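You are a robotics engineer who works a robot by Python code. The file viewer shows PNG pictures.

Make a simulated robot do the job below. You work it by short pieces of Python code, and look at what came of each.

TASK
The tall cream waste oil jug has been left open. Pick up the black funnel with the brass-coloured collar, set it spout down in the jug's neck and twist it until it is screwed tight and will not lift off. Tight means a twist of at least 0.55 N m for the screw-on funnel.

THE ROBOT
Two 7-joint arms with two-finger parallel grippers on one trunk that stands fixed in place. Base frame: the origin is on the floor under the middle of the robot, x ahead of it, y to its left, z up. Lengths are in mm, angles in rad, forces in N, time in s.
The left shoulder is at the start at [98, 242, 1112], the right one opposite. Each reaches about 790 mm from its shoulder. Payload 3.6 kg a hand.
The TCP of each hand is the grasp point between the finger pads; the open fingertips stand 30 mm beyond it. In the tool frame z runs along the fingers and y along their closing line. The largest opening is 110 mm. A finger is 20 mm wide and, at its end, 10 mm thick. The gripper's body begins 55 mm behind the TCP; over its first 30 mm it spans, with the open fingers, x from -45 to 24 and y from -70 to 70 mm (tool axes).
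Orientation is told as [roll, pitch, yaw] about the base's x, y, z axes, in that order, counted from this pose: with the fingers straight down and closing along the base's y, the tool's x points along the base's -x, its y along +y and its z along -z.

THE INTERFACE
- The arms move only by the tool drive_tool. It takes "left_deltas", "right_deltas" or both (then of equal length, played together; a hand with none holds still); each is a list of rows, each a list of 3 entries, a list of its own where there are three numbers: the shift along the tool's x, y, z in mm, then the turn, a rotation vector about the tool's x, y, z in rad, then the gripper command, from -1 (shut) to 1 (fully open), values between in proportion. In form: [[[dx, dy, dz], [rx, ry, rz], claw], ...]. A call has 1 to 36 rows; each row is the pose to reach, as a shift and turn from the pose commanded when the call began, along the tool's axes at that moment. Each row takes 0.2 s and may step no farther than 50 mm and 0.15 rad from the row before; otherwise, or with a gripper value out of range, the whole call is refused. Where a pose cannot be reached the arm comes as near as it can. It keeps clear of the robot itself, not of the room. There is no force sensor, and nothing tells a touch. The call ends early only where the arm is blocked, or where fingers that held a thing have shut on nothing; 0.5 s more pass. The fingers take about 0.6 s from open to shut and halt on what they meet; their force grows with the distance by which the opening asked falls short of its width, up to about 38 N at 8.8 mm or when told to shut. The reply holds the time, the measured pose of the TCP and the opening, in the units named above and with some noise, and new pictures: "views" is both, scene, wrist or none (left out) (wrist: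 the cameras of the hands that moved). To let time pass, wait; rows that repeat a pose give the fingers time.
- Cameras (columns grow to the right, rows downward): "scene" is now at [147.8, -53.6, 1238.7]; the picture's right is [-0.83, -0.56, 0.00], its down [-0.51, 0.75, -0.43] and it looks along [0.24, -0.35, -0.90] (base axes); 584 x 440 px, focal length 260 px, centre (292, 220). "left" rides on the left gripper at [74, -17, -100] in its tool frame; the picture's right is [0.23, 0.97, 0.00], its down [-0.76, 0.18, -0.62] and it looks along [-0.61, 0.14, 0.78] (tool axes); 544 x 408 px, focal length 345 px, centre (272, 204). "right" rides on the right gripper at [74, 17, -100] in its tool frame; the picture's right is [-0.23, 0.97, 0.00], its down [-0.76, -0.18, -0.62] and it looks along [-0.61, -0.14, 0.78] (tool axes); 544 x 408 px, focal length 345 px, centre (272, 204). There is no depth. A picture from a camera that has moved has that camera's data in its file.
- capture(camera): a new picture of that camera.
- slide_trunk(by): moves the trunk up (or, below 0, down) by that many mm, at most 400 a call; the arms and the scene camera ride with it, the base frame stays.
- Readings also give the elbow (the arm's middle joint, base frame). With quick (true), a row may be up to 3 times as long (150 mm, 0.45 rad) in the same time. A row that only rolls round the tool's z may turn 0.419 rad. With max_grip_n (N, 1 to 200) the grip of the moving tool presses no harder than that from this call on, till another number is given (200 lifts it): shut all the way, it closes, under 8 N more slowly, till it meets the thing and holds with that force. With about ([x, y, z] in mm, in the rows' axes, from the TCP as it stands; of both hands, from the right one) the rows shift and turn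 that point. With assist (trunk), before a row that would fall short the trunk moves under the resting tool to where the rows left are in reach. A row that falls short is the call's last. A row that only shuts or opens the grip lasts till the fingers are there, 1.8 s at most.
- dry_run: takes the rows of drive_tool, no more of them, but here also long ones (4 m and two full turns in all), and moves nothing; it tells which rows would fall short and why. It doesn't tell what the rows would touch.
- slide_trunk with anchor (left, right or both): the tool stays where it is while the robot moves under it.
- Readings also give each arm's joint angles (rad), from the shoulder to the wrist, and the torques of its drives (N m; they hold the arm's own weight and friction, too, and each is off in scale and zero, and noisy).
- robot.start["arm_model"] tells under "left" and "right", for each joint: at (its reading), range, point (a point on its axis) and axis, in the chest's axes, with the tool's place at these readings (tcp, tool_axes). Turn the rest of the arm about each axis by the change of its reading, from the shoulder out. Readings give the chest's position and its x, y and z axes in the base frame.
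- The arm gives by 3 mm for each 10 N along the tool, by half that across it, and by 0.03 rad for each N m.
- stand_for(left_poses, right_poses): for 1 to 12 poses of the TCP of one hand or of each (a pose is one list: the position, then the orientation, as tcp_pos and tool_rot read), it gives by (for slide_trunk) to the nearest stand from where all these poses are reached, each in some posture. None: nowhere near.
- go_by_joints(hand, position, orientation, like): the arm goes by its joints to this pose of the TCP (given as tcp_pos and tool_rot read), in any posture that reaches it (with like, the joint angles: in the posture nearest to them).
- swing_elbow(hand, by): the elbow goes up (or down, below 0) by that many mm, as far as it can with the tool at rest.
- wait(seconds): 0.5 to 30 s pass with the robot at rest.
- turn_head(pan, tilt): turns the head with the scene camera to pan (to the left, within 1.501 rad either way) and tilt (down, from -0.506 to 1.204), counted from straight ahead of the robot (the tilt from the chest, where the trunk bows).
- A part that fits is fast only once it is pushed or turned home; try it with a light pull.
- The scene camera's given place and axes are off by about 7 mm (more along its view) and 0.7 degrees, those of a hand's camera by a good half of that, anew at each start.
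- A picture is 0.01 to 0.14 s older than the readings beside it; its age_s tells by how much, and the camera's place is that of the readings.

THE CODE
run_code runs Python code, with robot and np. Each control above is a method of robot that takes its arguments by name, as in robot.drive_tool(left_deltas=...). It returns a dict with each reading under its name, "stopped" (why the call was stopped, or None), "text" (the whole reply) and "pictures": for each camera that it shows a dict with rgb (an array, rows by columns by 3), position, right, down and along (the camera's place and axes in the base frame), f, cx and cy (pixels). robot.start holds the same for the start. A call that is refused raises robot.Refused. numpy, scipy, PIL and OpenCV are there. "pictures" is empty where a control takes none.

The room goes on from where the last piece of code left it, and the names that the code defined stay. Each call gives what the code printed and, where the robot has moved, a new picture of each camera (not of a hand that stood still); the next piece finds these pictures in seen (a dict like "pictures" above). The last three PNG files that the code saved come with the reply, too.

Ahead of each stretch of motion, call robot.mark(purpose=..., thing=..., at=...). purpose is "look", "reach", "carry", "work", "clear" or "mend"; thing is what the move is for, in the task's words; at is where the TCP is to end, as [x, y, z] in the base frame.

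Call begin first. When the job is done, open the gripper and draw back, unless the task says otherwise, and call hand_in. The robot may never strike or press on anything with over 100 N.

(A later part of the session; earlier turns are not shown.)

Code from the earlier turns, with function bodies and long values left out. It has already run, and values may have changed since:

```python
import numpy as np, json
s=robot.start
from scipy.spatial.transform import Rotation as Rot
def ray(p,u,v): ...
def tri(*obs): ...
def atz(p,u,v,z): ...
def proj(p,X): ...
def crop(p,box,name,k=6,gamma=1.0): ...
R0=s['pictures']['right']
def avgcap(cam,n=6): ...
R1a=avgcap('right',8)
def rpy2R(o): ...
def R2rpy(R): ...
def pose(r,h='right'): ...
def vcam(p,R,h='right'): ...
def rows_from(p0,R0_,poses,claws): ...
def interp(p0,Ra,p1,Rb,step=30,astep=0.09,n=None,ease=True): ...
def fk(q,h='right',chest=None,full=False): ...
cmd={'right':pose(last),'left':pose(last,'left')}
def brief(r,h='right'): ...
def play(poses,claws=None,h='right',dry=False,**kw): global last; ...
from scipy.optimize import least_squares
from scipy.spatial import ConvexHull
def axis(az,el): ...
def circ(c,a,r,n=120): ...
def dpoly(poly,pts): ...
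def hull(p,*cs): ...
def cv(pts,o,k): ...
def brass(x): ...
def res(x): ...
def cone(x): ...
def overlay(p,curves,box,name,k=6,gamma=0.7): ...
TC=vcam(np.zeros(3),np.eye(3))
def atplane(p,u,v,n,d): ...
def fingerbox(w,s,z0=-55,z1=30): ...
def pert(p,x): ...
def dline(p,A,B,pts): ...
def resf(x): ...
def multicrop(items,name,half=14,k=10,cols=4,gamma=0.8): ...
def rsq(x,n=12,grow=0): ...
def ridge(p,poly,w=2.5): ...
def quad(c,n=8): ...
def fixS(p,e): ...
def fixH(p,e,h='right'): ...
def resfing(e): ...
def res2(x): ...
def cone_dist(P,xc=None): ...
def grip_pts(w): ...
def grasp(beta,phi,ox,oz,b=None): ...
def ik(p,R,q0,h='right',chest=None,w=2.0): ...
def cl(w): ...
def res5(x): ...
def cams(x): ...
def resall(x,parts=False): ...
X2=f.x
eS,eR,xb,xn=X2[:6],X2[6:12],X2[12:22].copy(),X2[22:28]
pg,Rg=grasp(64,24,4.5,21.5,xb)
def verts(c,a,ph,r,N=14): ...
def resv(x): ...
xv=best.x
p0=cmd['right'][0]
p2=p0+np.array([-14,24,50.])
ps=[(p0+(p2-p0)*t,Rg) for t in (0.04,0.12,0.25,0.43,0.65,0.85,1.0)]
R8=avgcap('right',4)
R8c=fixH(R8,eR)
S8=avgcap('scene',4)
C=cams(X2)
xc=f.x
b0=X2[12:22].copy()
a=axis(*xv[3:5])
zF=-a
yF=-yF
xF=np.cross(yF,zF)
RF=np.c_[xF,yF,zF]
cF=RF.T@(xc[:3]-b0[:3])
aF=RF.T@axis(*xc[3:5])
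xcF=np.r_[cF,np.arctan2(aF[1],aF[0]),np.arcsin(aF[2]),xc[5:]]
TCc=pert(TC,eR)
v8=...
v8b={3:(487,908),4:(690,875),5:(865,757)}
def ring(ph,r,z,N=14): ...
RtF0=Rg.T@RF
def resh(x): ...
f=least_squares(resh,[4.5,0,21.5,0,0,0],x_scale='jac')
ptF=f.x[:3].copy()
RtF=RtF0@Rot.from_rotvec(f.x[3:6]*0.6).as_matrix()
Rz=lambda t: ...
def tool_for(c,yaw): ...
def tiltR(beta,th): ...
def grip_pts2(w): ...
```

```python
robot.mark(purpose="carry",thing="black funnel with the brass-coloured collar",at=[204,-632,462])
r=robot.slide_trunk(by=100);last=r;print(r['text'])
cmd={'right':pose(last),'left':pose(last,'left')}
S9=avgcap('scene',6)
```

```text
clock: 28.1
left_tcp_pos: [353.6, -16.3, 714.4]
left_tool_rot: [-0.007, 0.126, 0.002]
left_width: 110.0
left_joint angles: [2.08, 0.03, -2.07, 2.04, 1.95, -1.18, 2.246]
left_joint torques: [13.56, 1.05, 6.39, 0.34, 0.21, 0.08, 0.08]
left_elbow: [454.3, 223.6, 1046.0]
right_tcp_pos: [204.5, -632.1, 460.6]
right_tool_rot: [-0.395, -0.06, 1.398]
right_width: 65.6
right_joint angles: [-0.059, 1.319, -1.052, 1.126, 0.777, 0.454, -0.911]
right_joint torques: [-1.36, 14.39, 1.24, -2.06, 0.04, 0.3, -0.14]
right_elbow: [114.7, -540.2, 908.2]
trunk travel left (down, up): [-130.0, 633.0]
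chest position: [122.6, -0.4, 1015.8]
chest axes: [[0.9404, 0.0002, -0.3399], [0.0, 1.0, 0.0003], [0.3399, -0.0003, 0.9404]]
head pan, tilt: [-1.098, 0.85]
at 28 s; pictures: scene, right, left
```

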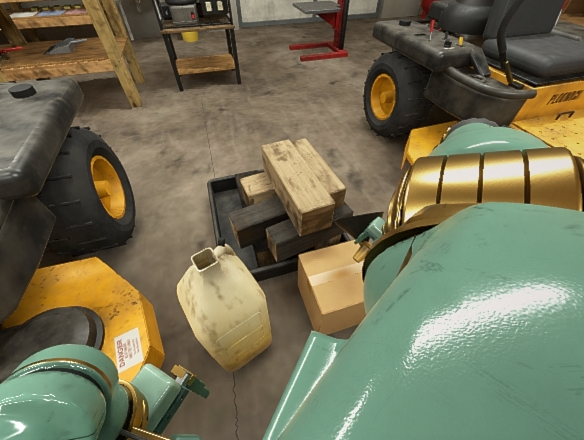

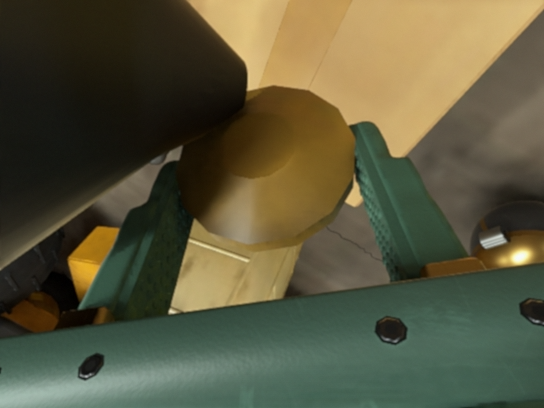

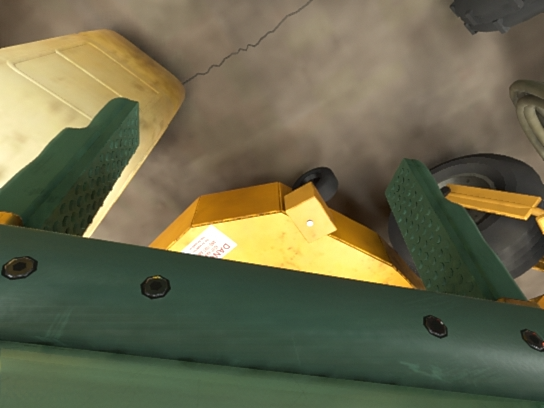

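```python
NC=np.array([557.5,-296.4,597.7]);NY=-0.47
def bez(P,t):
    P=[np.array(p,float) for p in P]
    while len(P)>1: P=[a+(b-a)*t for a,b in zip(P,P[1:])]
    return P[0]
p0,Ra=cmd['right'];c0=p0+Ra@ptF
cH=NC+[0,0,4.4+52.5+28];pH,RH=tool_for(cH,NY)
rv=Rot.from_matrix(Ra.T@RH).as_rotvec();print(np.linalg.norm(rv),pH,R2rpy(RH))
def carry(n=24):
    out=[]
    for i in range(1,n+1):
        t=i/n;t=0.4*t+0.6*(3*t*t-2*t**3);R=Ra@Rot.from_rotvec(rv*t).as_matrix()
        c=bez([c0,[300,-620,600],[500,-440,730],cH],t);out.append((c-R@ptF,R))
    return out
ps=carry();q=last['right_joint angles']
FP=np.vstack([c[::6] for c in cone(xcF)]+[circ(np.array([0,0,-57.]),np.array([0,0,1.]),13.4,8)])
for p,R in ps[1::2]:
    q,e=ik(p,R,q);W=(FP@RtF.T+ptF)@R.T+p;pts=fk(q,full=True)[2]
    print(p.round(),q.round(2),round(e,1),'wrist',pts[5].round(),'elbow',pts[3].round(),'low',W[W[:,2].argmin()].round())
print('left',fk(last['left_joint angles'],'left',full=True)[2][3:].round())
play(ps,dry=True)
seat=NC+[0,0,4.4]
def twistpose(beta,th,c):
    R=tiltR(beta,th);return c-R@[-1.5,0,29.5],R
q0=ik(*tool_for(seat,NY),q)[0];print('seat',q0.round(2))
q=q0
for p,R in interp(*tool_for(seat,NY),*twistpose(20,24.4,seat),n=6): q,e=ik(p,R,q)
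for th in np.arange(24.4,-340,-15):
    q,e=ik(*twistpose(20,th,seat),q);print(round(th),q.round(2),round(e,1))
play(ps[2::3]+[tool_for(seat,NY)]+[twistpose(20,th,seat) for th in np.arange(24.4,-340,-20)],dry=True)
```

```text
1.5480301517647002 [ 537.69007685 -286.40481049  688.18154486] [0.02886754 1.10157964 2.69258746]
[ 217. -628.  482.] [-0.16  1.4  -0.95  1.27  1.06  0.39 -1.2 ] 0.1 wrist [ 141. -619.  656.] elbow [ 119. -545.  935.] low [ 241. -590.  426.]
[ 236. -619.  512.] [-0.18  1.53 -0.96  1.47  1.55  0.4  -1.71] 0.1 wrist [ 158. -600.  684.] elbow [ 136. -553.  968.] low [ 259. -584.  453.]
[ 264. -602.  547.] [-0.22  1.66 -0.92  1.68  1.98  0.5  -2.24] 0.1 wrist [ 181. -572.  716.] elbow [ 158. -555. 1003.] low [ 285. -572.  486.]
[ 299. -577.  585.] [-0.31  1.79 -0.81  1.89  2.27  0.66 -2.65] 0.0 wrist [ 210. -535.  748.] elbow [ 186. -551. 1036.] low [ 319. -552.  521.]
[ 340. -543.  622.] [-0.4   1.92 -0.66  2.08  2.46  0.87 -2.99] 0.0 wrist [ 243. -489.  776.] elbow [ 219. -541. 1060.] low [ 359. -525.  555.]
[ 383. -503.  653.] [-0.7   2.26 -0.43  2.22  2.5   1.19 -3.  ] 0.0 wrist [ 277. -439.  798.] elbow [ 317. -491. 1080.] low [ 402. -492.  585.]
[ 424. -458.  678.] [-0.8   2.57 -0.33  2.3   2.6   1.38 -3.  ] 4.9 wrist [ 309. -391.  812.] elbow [ 386. -420. 1090.] low [ 444. -455.  609.]
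[ 462. -413.  693.] [-0.72  2.57 -0.29  2.28  2.57  1.27 -3.  ] 46.4 wrist [ 335. -385.  825.] elbow [ 380. -419. 1109.] low [ 483. -417.  625.]
[ 492. -371.  700.] [-0.69  2.57 -0.23  2.24  2.53  1.16 -3.  ] 81.8 wrist [ 361. -378.  830.] elbow [ 378. -417. 1116.] low [ 505. -381.  633.]
[ 515. -334.  699.] [-0.7   2.57 -0.16  2.18  2.48  1.07 -3.  ] 110.5 wrist [ 383. -373.  829.] elbow [ 379. -416. 1115.] low [ 529. -350.  634.]
[ 530. -306.  694.] [-0.72  2.57 -0.11  2.12  2.42  1.   -3.  ] 132.0 wrist [ 401. -369.  824.] elbow [ 383. -414. 1109.] low [ 546. -326.  630.]
[ 538. -286.  688.] [-0.75  2.57 -0.06  2.08  2.38  0.96 -3.  ] 146.1 wrist [ 414. -366.  818.] elbow [ 386. -413. 1102.] low [ 550. -286.  626.]
left [[ 452.  225. 1046.]
 [ 446.  141.  999.]
 [ 377.  -15.  903.]
 [ 370.  -15.  848.]]
every row is in reach
seat [-1.08  2.57  0.07  1.85  2.35  1.02 -3.  ]
24 [-1.02  2.31  0.55  1.83  1.17 -0.5  -2.1 ] 0.0
9 [-1.07  2.29  0.64  1.87  1.09 -0.69 -1.7 ] 0.0
-6 [-1.11  2.32  0.7   1.88  1.1  -0.86 -1.35] 0.0
-21 [-1.13  2.37  0.73  1.88  1.17 -0.99 -1.05] 0.0
-36 [-1.14  2.42  0.75  1.84  1.27 -1.1  -0.78] 0.0
-51 [-1.14  2.48  0.75  1.79  1.4  -1.18 -0.55] 0.0
-66 [-1.14  2.54  0.76  1.72  1.55 -1.24 -0.35] 0.0
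-81 [-1.15  2.57  0.78  1.66  1.69 -1.29 -0.18] 3.1
-96 [-1.15  2.57  0.79  1.6   1.81 -1.32 -0.02] 10.3
-111 [-1.15  2.57  0.8   1.55  1.93 -1.33  0.13] 15.7
-126 [-1.15  2.57  0.8   1.49  2.05 -1.34  0.29] 19.3
-141 [-1.15  2.57  0.79  1.43  2.17 -1.33  0.43] 21.0
-156 [-1.15  2.57  0.77  1.38  2.28 -1.32  0.58] 20.6
-171 [-1.15  2.57  0.74  1.33  2.4  -1.29  0.71] 18.3
-186 [-1.15  2.57  0.71  1.28  2.51 -1.26  0.85] 14.0
-201 [-1.15  2.57  0.67  1.24  2.63 -1.22  0.98] 7.8
-216 [-1.15  2.57  0.62  1.22  2.74 -1.16  1.11] 0.1
-231 [-1.12  2.53  0.59  1.28  2.77 -1.04  1.26] 0.0
-246 [-1.08  2.49  0.53  1.35  2.78 -0.9   1.42] 0.0
-261 [-1.03  2.47  0.46  1.44  2.8  -0.73  1.56] 0.0
-276 [-0.98  2.48  0.37  1.53  2.82 -0.54  1.71] 0.0
-291 [-0.93  2.5   0.28  1.62  2.86 -0.34  1.84] 0.0
-306 [-0.89  2.55  0.21  1.7   2.86 -0.15  2.03] 0.0
-321 [-0.88  2.57  0.17  1.77  2.86  0.01  2.21] 6.5
-336 [-0.87  2.57  0.15  1.82  2.86  0.16  2.37] 18.1
right hand would fall short: row 26, 27 (row 26: joint 7 at its end (1 is at the shoulder); short by 1.0 mm and 0.401 rad; another posture of the arm reaches the last pose; with assist the robot looks for a place from which the rows are in reach)
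at 28 s; pictures: scene
```

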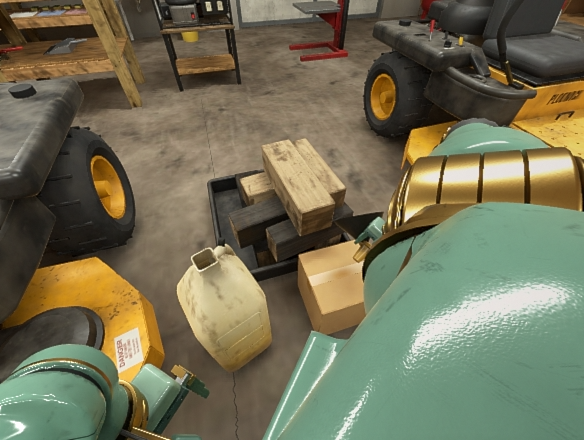

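```python
ps=carry(28)
robot.mark(purpose="carry",thing="black funnel with the brass-coloured collar",at=[float(v) for v in pH.round()])
r=play(ps);print(r['text'])
R10=avgcap('right',4);R10c=fixH(R10,eR);S10=avgcap('scene',6);S10c=fixS(S10,eS)
def funnel_curves(p,R):
    z=np.array([0,0,1.]);cs=[circ(z*4.4,z,33.9),circ(-z*4.4,z,33.9),circ(-z*57,z,13.4),cone(xcF)[0]]
    return [(c@RtF.T+ptF)@R.T+p for c in cs]
overlay(R10c,[rsq(xn)]+funnel_curves(*pose(last))[:3],(0,0,544,408),'a.png',2)
u,v=proj(S10c,NC+[0,0,50]).astype(int)
overlay(S10c,[rsq(xn)]+funnel_curves(*pose(last)),(u-90,v-70,u+70,v+70),'b.png',6)
```

```text
stopped: None | t 34.5 | right pos [539.2, -288.1, 689.1] rot [0.022, 1.095, 2.681] w 65.6 
 q [0.387, 0.595, -0.599, 2.136, -0.007, -1.689, -1.393] 
 tau [7.08, 3.5, 4.21, 5.81, -0.93, -0.12, -0.06] elbow [177.3, -401.8, 741.7] chest [123.3, -0.2, 1015.4]
clock: 34.5
left_tcp_pos: [352.1, -15.3, 715.3]
left_tool_rot: [-0.007, 0.124, 0.002]
left_width: 110.0
left_joint angles: [2.084, 0.031, -2.068, 2.046, 1.95, -1.18, 2.25]
left_joint torques: [12.66, 1.22, 6.12, 0.11, 0.08, 0.2, -0.06]
left_elbow: [450.9, 226.0, 1050.8]
right_tcp_pos: [539.2, -288.1, 689.1]
right_tool_rot: [0.022, 1.095, 2.681]
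right_width: 65.6
right_joint angles: [0.387, 0.595, -0.599, 2.136, -0.007, -1.689, -1.393]
right_joint torques: [7.08, 3.5, 4.21, 5.81, -0.93, -0.12, -0.06]
right_elbow: [177.3, -401.8, 741.7]
right joints allow a turn about the tool's z of: [2.269, -3.142]
trunk travel left (down, up): [-130.0, 633.0]
chest position: [123.3, -0.2, 1015.4]
chest axes: [[0.9402, 0.0, -0.3406], [0.0, 1.0, 0.0001], [0.3406, -0.0001, 0.9402]]
head pan, tilt: [-1.098, 0.85]
at 34 s; pictures: scene, right, a.png, b.png
```

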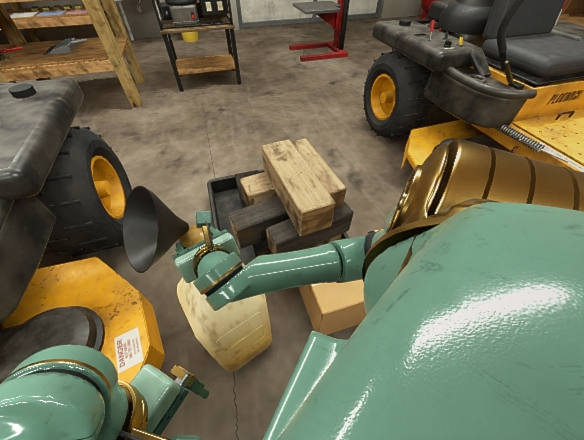

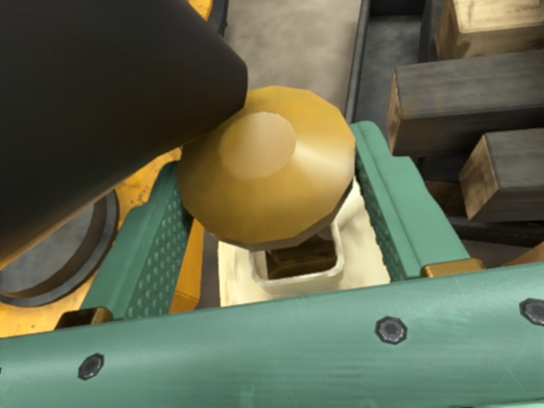

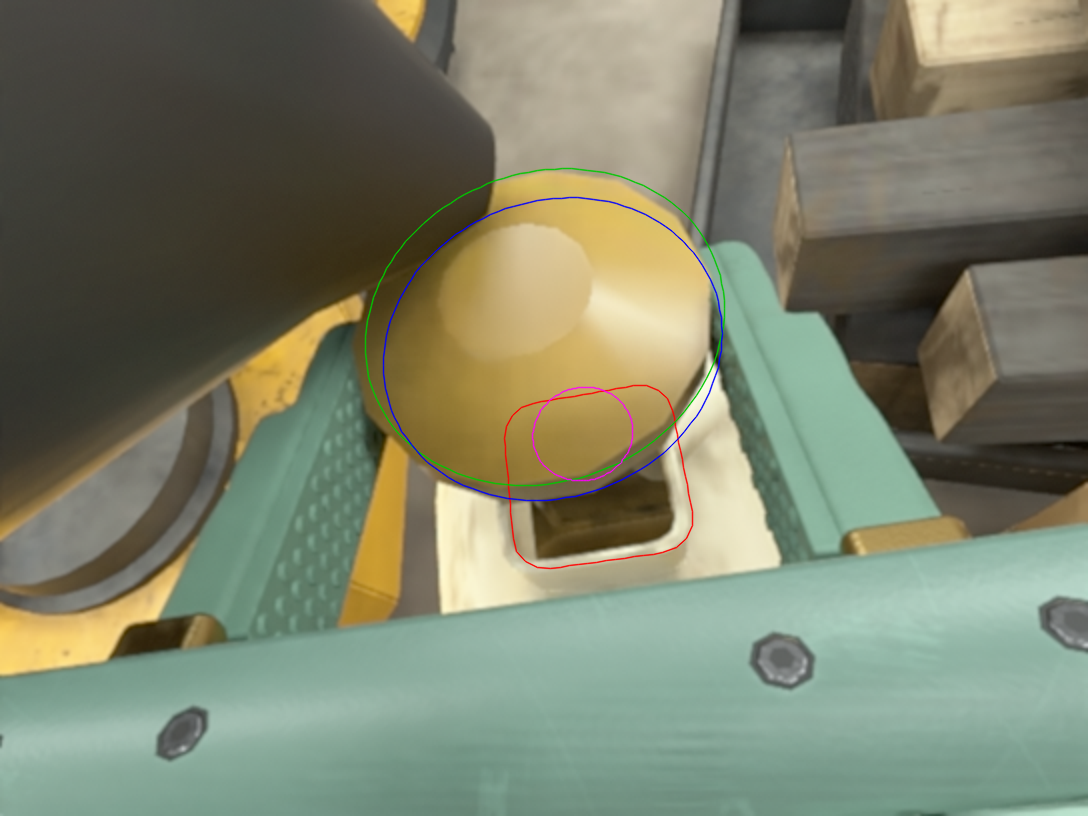

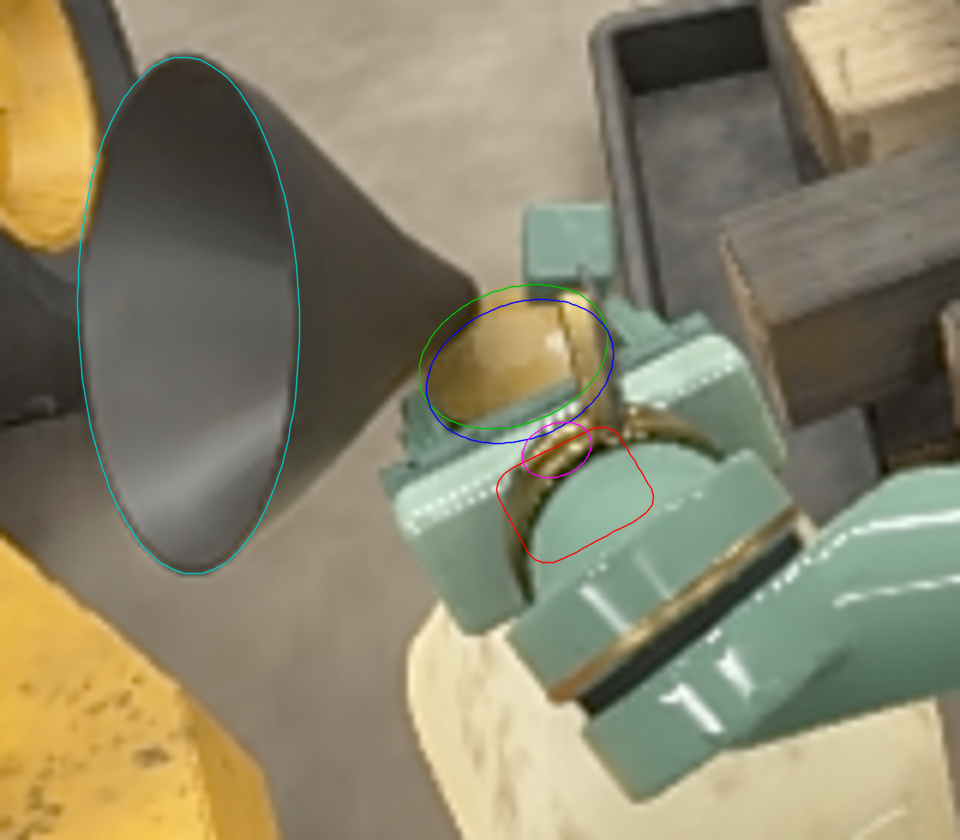

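```python
crop(R10,(230,205,370,310),'a.png',8,1.8)
pm,Rm=pose(last)
print(Rm.T@(R10['position']-pm),Rm.T@R10['right'],Rm.T@R10['along'])
for i in range(3):
    r=robot.capture(camera='right');p=r['pictures']['right'];print(p['position'],p['along'],list(r.keys())[:6], r.get('right_tcp_pos'),r.get('right_tool_rot'))
print(seen['right']['position'],seen['right']['along'])
p_,R_=pose(s);print(R_.T@(R0['position']-p_),R_.T@R0['right'],R_.T@R0['along'],R_.T@(R1a['position']-p_))
```

```text
[  73.65985314   17.34842362 -100.98989174] [-0.22768951  0.97367574  0.00439216] [-0.60695146 -0.14541132  0.78132926]
[ 482.  -276.6  801. ] [ 0.4325 -0.0715 -0.8988] ['stopped', 'text', 'taken', 'pictures'] None None
[ 482.  -276.6  801. ] [ 0.4325 -0.0715 -0.8988] ['stopped', 'text', 'taken', 'pictures'] None None
[ 482.  -276.6  801. ] [ 0.4325 -0.0715 -0.8988] ['stopped', 'text', 'taken', 'pictures'] None None
[ 482.  -276.6  801. ] [ 0.4325 -0.0715 -0.8988]
[ 75.24431191  18.42521776 -99.54971058] [-0.22762603  0.97382152  0.00154475] [-0.60813555 -0.14332036  0.78078529] [ 75.24431191  18.42521776 -99.54971058]
at 34 s; pictures: a.png
```

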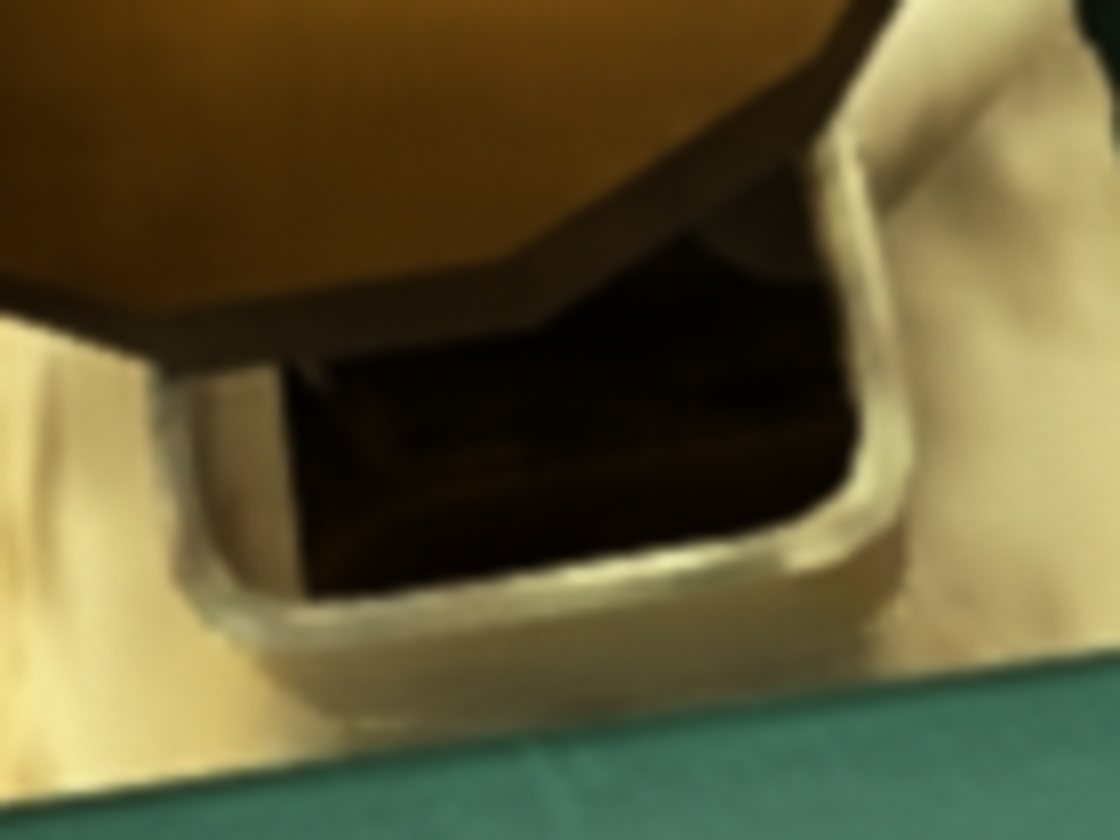

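```python
def cam_in(p,o,R):
    q=dict(p);q['position']=R.T@(p['position']-o)
    for k in ('right','down','along'): q[k]=R.T@p[k]
    return q
CF=cam_in(TCc,ptF,RtF)
rim=cv([(170,400),(183,490),(197,560),(232,612),(290,627),(400,613),(550,588),(700,560),(800,540),(860,505),(885,450),(880,370),(860,270),(840,180)],(230,205),8)
outer=cv([(146,400),(160,490),(176,572),(225,632),(290,650),(500,620),(700,587),(820,563),(890,520),(913,455),(905,360),(880,240)],(230,205),8)
inner=cv([(190,400),(203,500),(225,560),(300,600),(500,574),(700,540),(800,515),(850,475),(860,430),(840,310),(812,180)],(230,205),8)
def resn(x): 
    n=np.r_[x[:4],26.6,x[4]]
    return np.r_[dpoly(proj(CF,rsq(n,1)),rim),dpoly(proj(CF,rsq(n,1,x[5])),outer),dpoly(proj(CF,rsq(n,1,-x[5])),inner)]
f=least_squares(resn,[0,0,-85,0,9,1.5],x_scale='jac');print(f.x.round(3),np.abs(f.fun).mean());nF=f.x
RwF=Rm@RtF;cw=pm+Rm@ptF
print('collar',cw,'funnel up',RwF[:,2],'neck world',cw+RwF@nF[:3],'diff',RwF@nF[:3],'neck yaw',np.arctan2(RwF[1,0],RwF[0,0])+nF[3])
print('cmd collar',cmd['right'][0]+cmd['right'][1]@ptF)
```

```text
[  0.527   1.51  -89.132   0.022   9.199   1.844] 0.24030712476509444
collar [ 558.92935658 -298.17115321  683.3715732 ] funnel up [ 0.00452214 -0.00571048  0.99997347] neck world [ 559.6857783  -296.56102622  594.24268496] diff [  0.75642173   1.61012698 -89.12888825] neck yaw -0.4537580325377515
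cmd collar [ 557.5 -296.4  682.6]
at 34 s; pictures: none, as the robot has not moved
```

```python
c1=np.array([558.4,-295.3,682.6-82.0])
pS,RS=tool_for(c1,-0.455)
ps=interp(*cmd['right'],pS,RS,n=9)
robot.mark(purpose="carry",thing="funnel's spout into the jug's neck",at=[float(v) for v in pS.round()])
r=play(ps)
R11=avgcap('right',4);S11=avgcap('scene',4)
T=dict(CF);T['rgb']=R11['rgb']
overlay(T,[ring(np.pi/2,33.9,4.4),ring(np.pi/2,33.9,-4.4)],(0,0,544,408),'a.png',2)
```

```text
stopped: None | t 36.6 | right pos [537.8, -286.6, 611.2] rot [0.02, 1.104, 2.695] w 65.6 
 q [0.379, 0.588, -0.712, 1.89, -0.216, -1.47, -1.258] 
 tau [3.96, 1.89, 1.46, 2.12, 0.51, 0.32, -0.15] elbow [168.4, -397.9, 739.7] chest [121.5, 0.4, 1015.2]
at 37 s; pictures: scene, right, a.png
```

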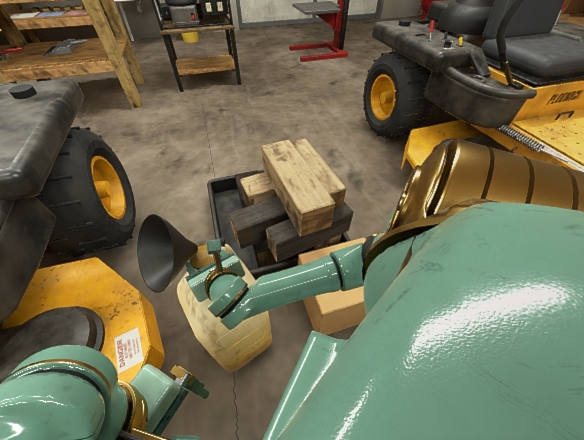

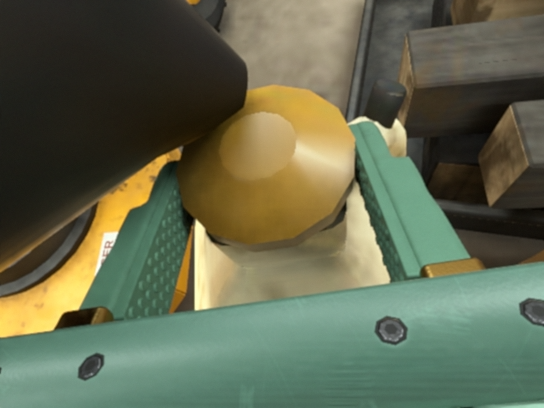

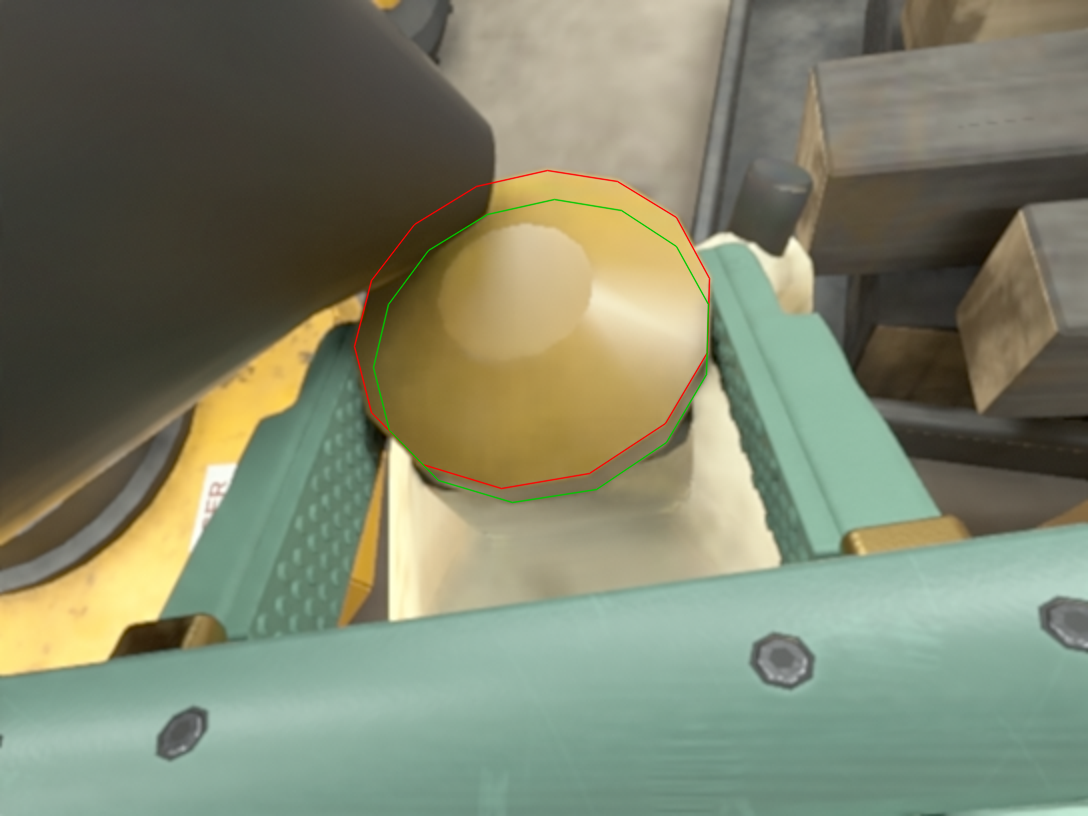

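```python
crop(R11,(185,175,375,295),'a.png',6,0.8)
print(pS,R2rpy(RS))
def jac(r,h='right'):
    P,R_,pts,axs=fk(r[h+'_joint angles'],h,r,full=True)
    return np.array([np.r_[np.cross(a,P-c)/1000,a] for a,c in zip(axs,pts)])
dt=np.array(last['right_joint torques'])-np.array([7.08, 3.5, 4.21, 5.81, -0.93, -0.12, -0.06])
print('force on hand',-np.linalg.lstsq(jac(last)[:,:3],dt,rcond=None)[0])
overlay(T,[rsq(np.r_[0,0,z,0,26.6,9.2],1,1.85) for z in (-4.4,-9,-14)],(185,175,375,295),'b.png',6)
```

```text
[ 538.44238321 -285.60307264  606.18154486] [0.02886754 1.10157964 2.70758746]
force on hand [-4.89729345 -1.72026403 13.06970635]
at 37 s; pictures: a.png, b.png
```

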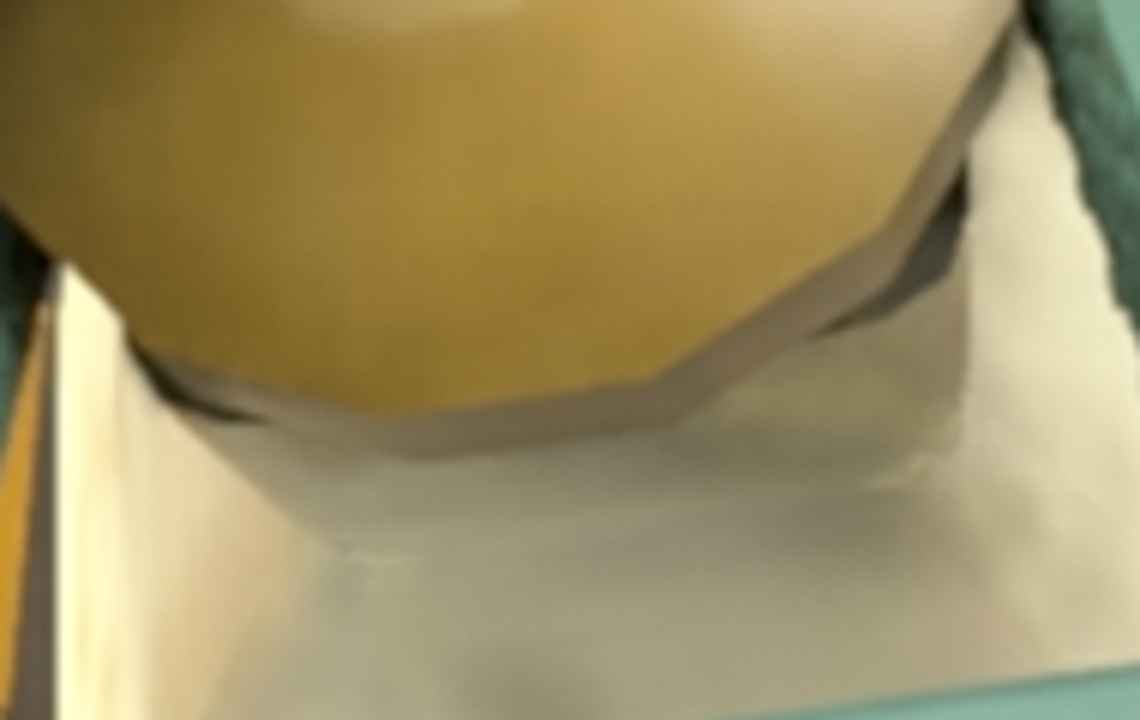

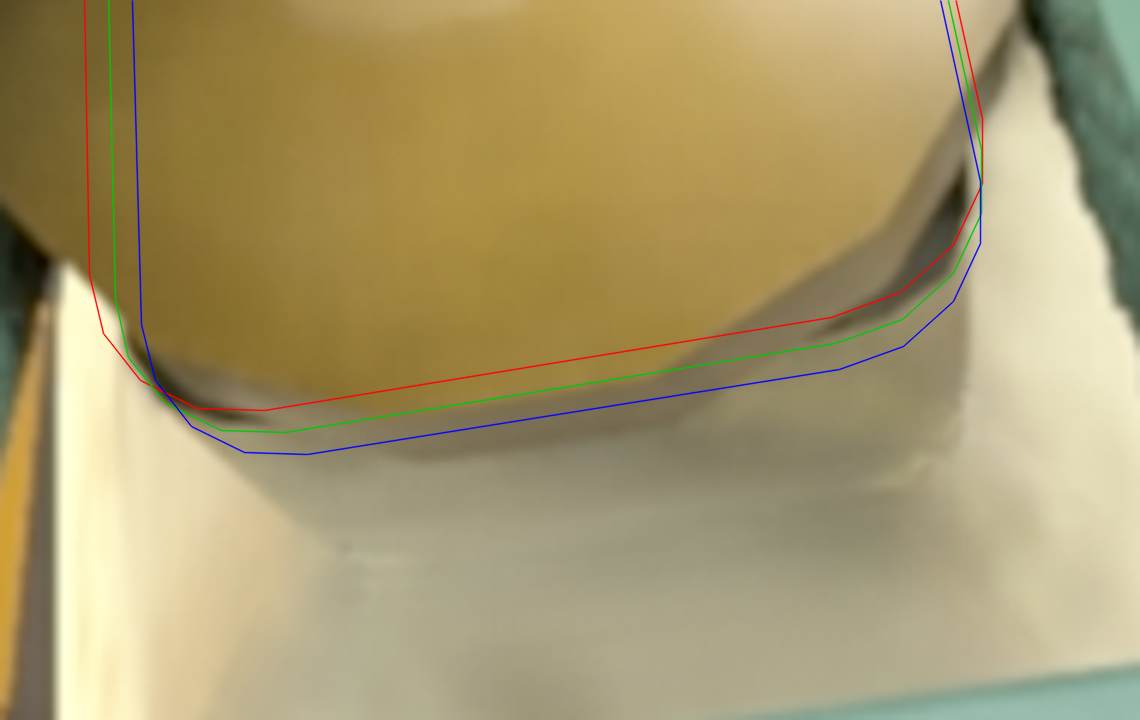

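```python
ps=[tool_for(c1+[0,0,0.5],-0.455-np.radians(d)) for d in (3,7,10)]
robot.mark(purpose="work",thing="start the funnel's thread in the jug's neck",at=[float(v) for v in ps[-1][0].round()])
r=play(ps)
R12=avgcap('right',4)
c2=c1+[0,0,3.8];yaw2=-0.455-np.radians(10)
robot.mark(purpose="reach",thing="twisting grip on the funnel's collar",at=[float(v) for v in tool_for(c2,yaw2)[0].round()])
r=play([tool_for(c2,yaw2)]*2,[-1,cl(73)])
R13=avgcap('right',4);S13=avgcap('scene',4)
for nm,P in (('a.png',R12),('b.png',R13)):
    T=dict(CF);T['rgb']=P['rgb']
    overlay(T,[ring(np.pi/2,33.9,4.4),ring(np.pi/2,33.9,-4.4)],(140,50,420,310),nm,4)
```

```text
stopped: None | t 37.6 | right pos [540.7, -282.6, 610.7] rot [0.017, 1.104, 2.523] w 65.6 
 q [0.386, 0.438, -0.651, 1.831, -0.234, -1.63, -1.213] 
 tau [5.32, 0.51, 1.85, 3.57, 0.34, 0.26, -0.13] elbow [172.6, -359.7, 719.6] chest [122.5, -0.0, 1015.9]
stopped: None | t 38.4 | right pos [540.8, -282.7, 611.9] rot [0.035, 1.1, 2.538] w 72.7 
 q [0.386, 0.438, -0.648, 1.836, -0.225, -1.639, -1.223] 
 tau [7.35, 1.3, 3.26, 5.85, -0.79, -0.35, -0.13] elbow [176.6, -355.4, 720.8] chest [123.4, -0.6, 1015.5]
at 38 s; pictures: scene, right, a.png, b.png
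```

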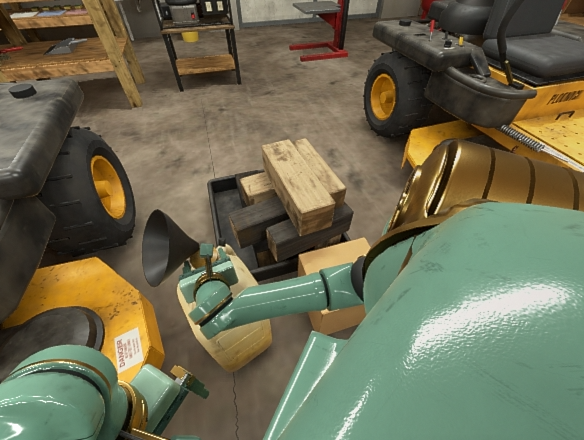

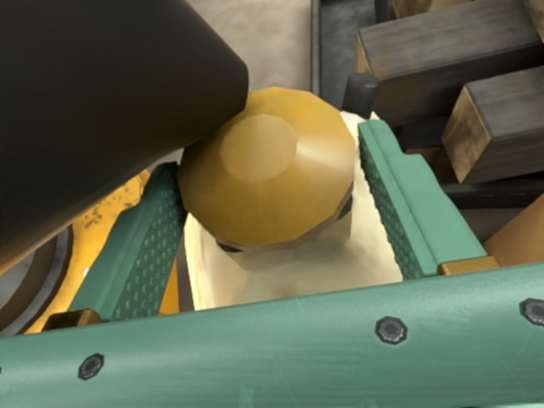

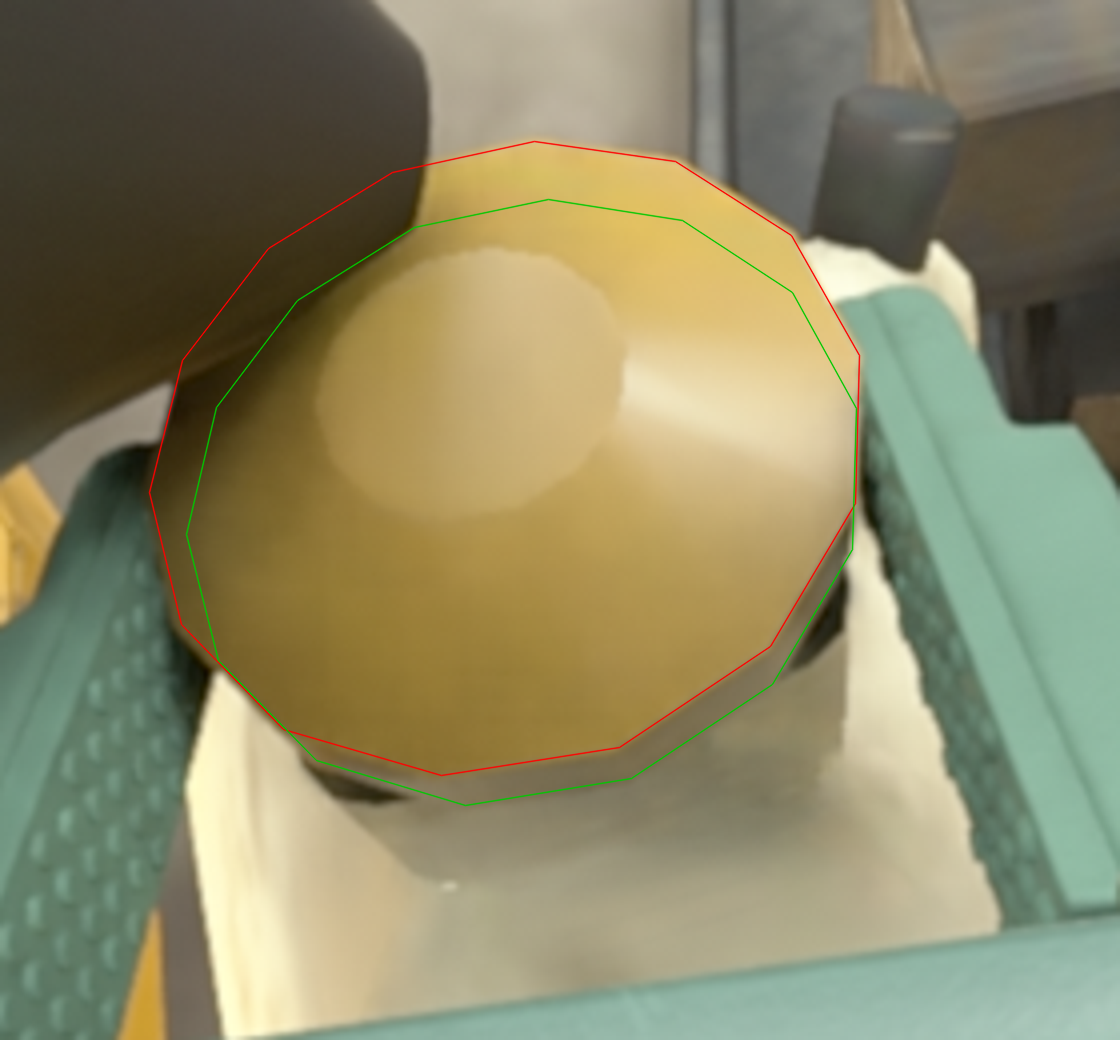

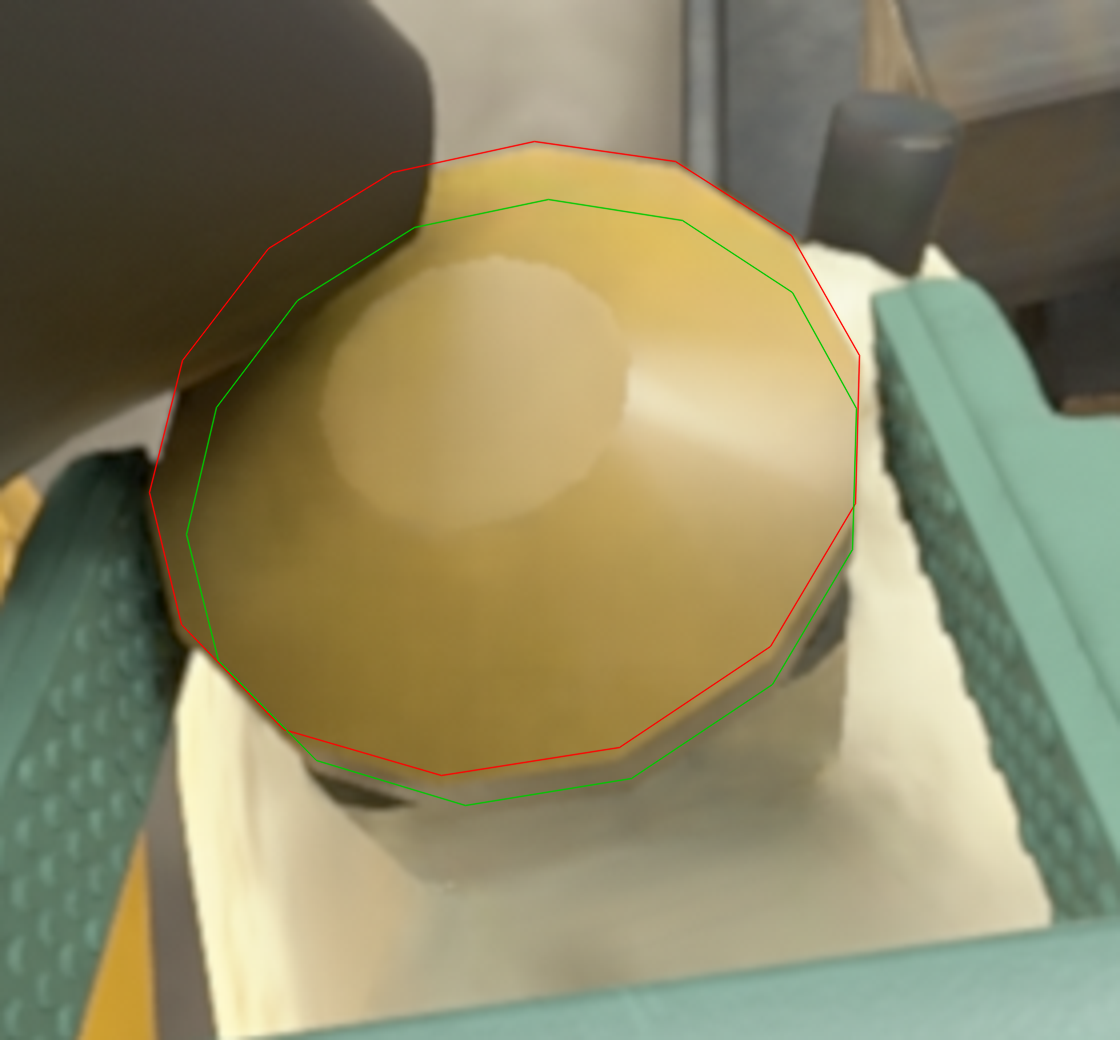

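```python
def grip_pts3(w):
    P,Bd,_=grip_pts(w)
    Cm=np.array([TCc['position']+x*TCc['right']+y*TCc['down']+z*TCc['along'] for x in (-18,0,18) for y in (-18,0,18) for z in (3,-20,-42)])
    W=np.vstack([circ(np.array([0,0,z*1.]),np.array([0,0,1.]),46,24) for z in (-90,-105,-120,-140,-170)])
    return P,Bd,Cm,W
def tgrip(beta,th,low=-4.0,xl=-7.5):
    R=tiltR(beta,0);p=np.array([xl,0,low])-R@[-9.6,0,30];Z=Rz(np.radians(th));return Z@p,Z@R
for beta in (12,15,18,22):
    for th in (38.6,64.3):
        p,R=tgrip(beta,th)
        print(beta,th,[float(cone_dist(g@R.T+p,xcF).min().round(1)) for g in grip_pts3(80)],'collar in tool',(-R.T@p).round(1))
pm,Rm=pose(last);S13c=fixS(S13,eS);u,v=proj(S13c,NC+[0,0,80]).astype(int)
G=[g@Rm.T+pm for g in grip_pts3(73)]
overlay(S13c,[G[2][ConvexHull(proj(S13c,G[2])).vertices],G[1][ConvexHull(proj(S13c,G[1])).vertices],G[3][48:72]]+funnel_curves(pm,Rm)[3:],(u-80,v-60,u+70,v+70),'a.png',7)
print(pm+Rm@ptF)
```

```text
12 38.6 [4.4, -7.5, 0.5, 7.9] collar in tool [-1.4  0.  27.6]
12 64.3 [13.7, 16.1, -2.3, 12.2] collar in tool [-1.4  0.  27.6]
15 38.6 [7.7, -5.0, 3.9, 13.5] collar in tool [-1.3 -0.  28.1]
15 64.3 [14.4, 20.8, -3.5, 18.8] collar in tool [-1.3  0.  28.1]
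18 38.6 [10.8, -0.2, 7.7, 19.2] collar in tool [-1.2  0.  28.5]
18 64.3 [14.9, 25.6, 2.5, 25.2] collar in tool [-1.2 -0.  28.5]
22 38.6 [14.0, 6.2, 13.3, 26.6] collar in tool [-1.1 -0.  29.1]
22 64.3 [15.6, 32.0, 0.9, 33.8] collar in tool [-1.1 -0.  29.1]
[ 558.74763766 -295.73233011  606.28473636]
at 38 s; pictures: a.png
```

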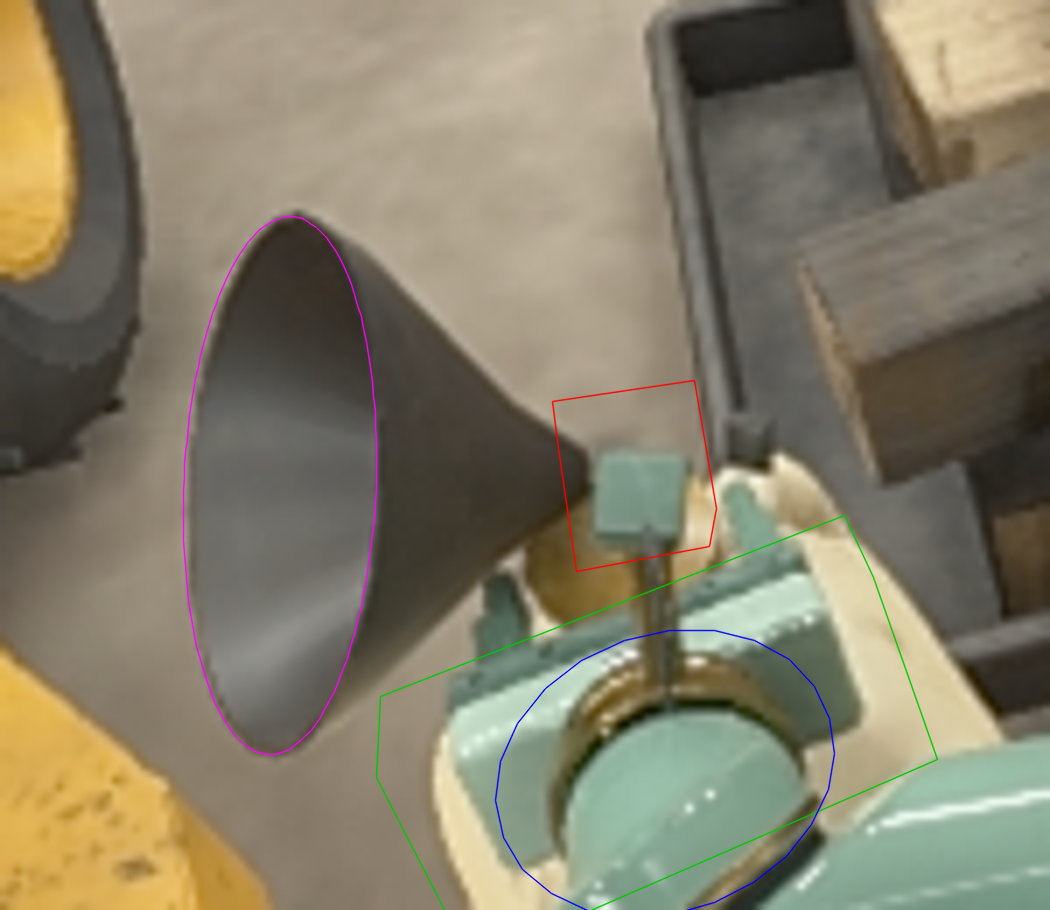

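```python
cC=np.array([558.3,-295.9,605.3]);yawF=-0.637;BETA=24;TH=38.6
def W(pR,c=None,yaw=None):
    Z=Rz(yawF if yaw is None else yaw);return (cC if c is None else c)+Z@pR[0],Z@pR[1]
Z=Rz(yawF);pF0=Z.T@(cmd['right'][0]-cC);RF0=Z.T@cmd['right'][1];k0=pF0+RF0@[-9.6,0,30];print(k0)
ps=[];cs=[];n=12
for i in range(1,n+1):
    t=i/n;t=0.4*t+0.6*(3*t*t-2*t**3)
    th=TH*(1-(1-t)**1.5);beta=63.2+(BETA-63.2)*t**1.3;u=t**1.1
    pR=tgrip(beta,th,k0[2]+(-3.5-k0[2])*u,k0[0]+(-7.5-k0[0])*(1-(1-t)**2));w=min(80,73+4*i)
    print(round(th),round(beta),[float(cone_dist(g@pR[1].T+pR[0],xcF).min().round(1)) for g in grip_pts3(w)])
    ps.append(W(pR));cs.append(cl(w))
play(ps+[W(tgrip(BETA,TH),yaw=yawF-np.radians(d)) for d in np.arange(15,361,15)],dry=True)
```

```text
[ -0.04289899   0.08794213 -17.44089484]
3 63 [5.9, 11.0, 53.8, 49.8]
6 61 [6.6, 15.0, 55.2, 53.3]
11 59 [8.0, 18.9, 55.9, 56.2]
15 55 [9.8, 22.3, 55.2, 58.0]
20 52 [11.8, 24.5, 53.0, 58.4]
25 47 [13.8, 25.4, 49.1, 57.2]
29 43 [15.6, 24.8, 43.8, 54.2]
33 38 [16.9, 22.9, 37.5, 49.9]
35 34 [17.4, 19.8, 31.0, 44.7]
37 30 [17.1, 16.2, 24.8, 39.2]
38 26 [16.2, 12.5, 19.8, 34.2]
39 24 [15.0, 9.4, 16.5, 30.5]
every row is in reach
at 38 s; pictures: scene
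```

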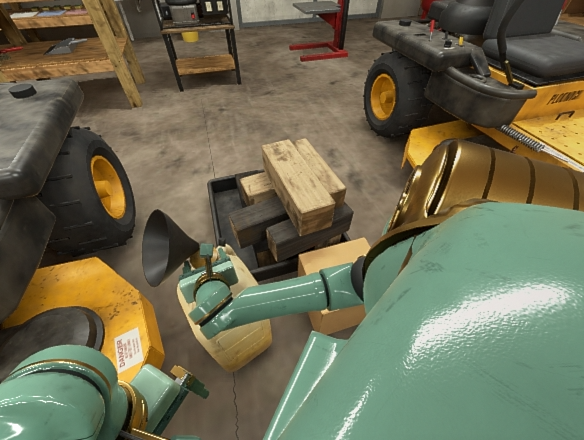

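```python
robot.mark(purpose="reach",thing="twisting grip on the funnel's collar",at=[float(v) for v in ps[-1][0].round()])
r=play(ps,cs);print(ps[-1][0],R2rpy(ps[-1][1]))
R14=avgcap('right',4);S14=avgcap('scene',4)
def cam_at(p,R):
    q=dict(TCc);q['position']=p+R@TCc['position']
    for k in ('right','down','along'): q[k]=R@TCc[k]
    return q
T=cam_at(*tgrip(BETA,TH,-3.5));T['rgb']=R14['rgb']
overlay(T,[ring(np.pi/2,33.9,4.4),ring(np.pi/2,33.9,-4.4)],(140,50,420,310),'a.png',4)
crop(R14,(160,70,390,290),'b.png',5,0.7)
```

```text
stopped: None | t 41.3 | right pos [547.1, -297.0, 633.5] rot [-0.008, 0.415, -3.108] w 79.8 
 q [0.747, 0.913, -0.752, 1.929, 1.082, -1.484, -1.97] 
 tau [9.94, 5.56, 6.44, 3.61, -0.26, 0.17, -0.14] elbow [236.6, -476.8, 826.4] chest [123.3, -0.7, 1015.5]
[ 547.37529725 -296.30108487  633.1110355 ] [ 0.          0.41887902 -3.10489556]
at 41 s; pictures: scene, right, a.png, b.png
```

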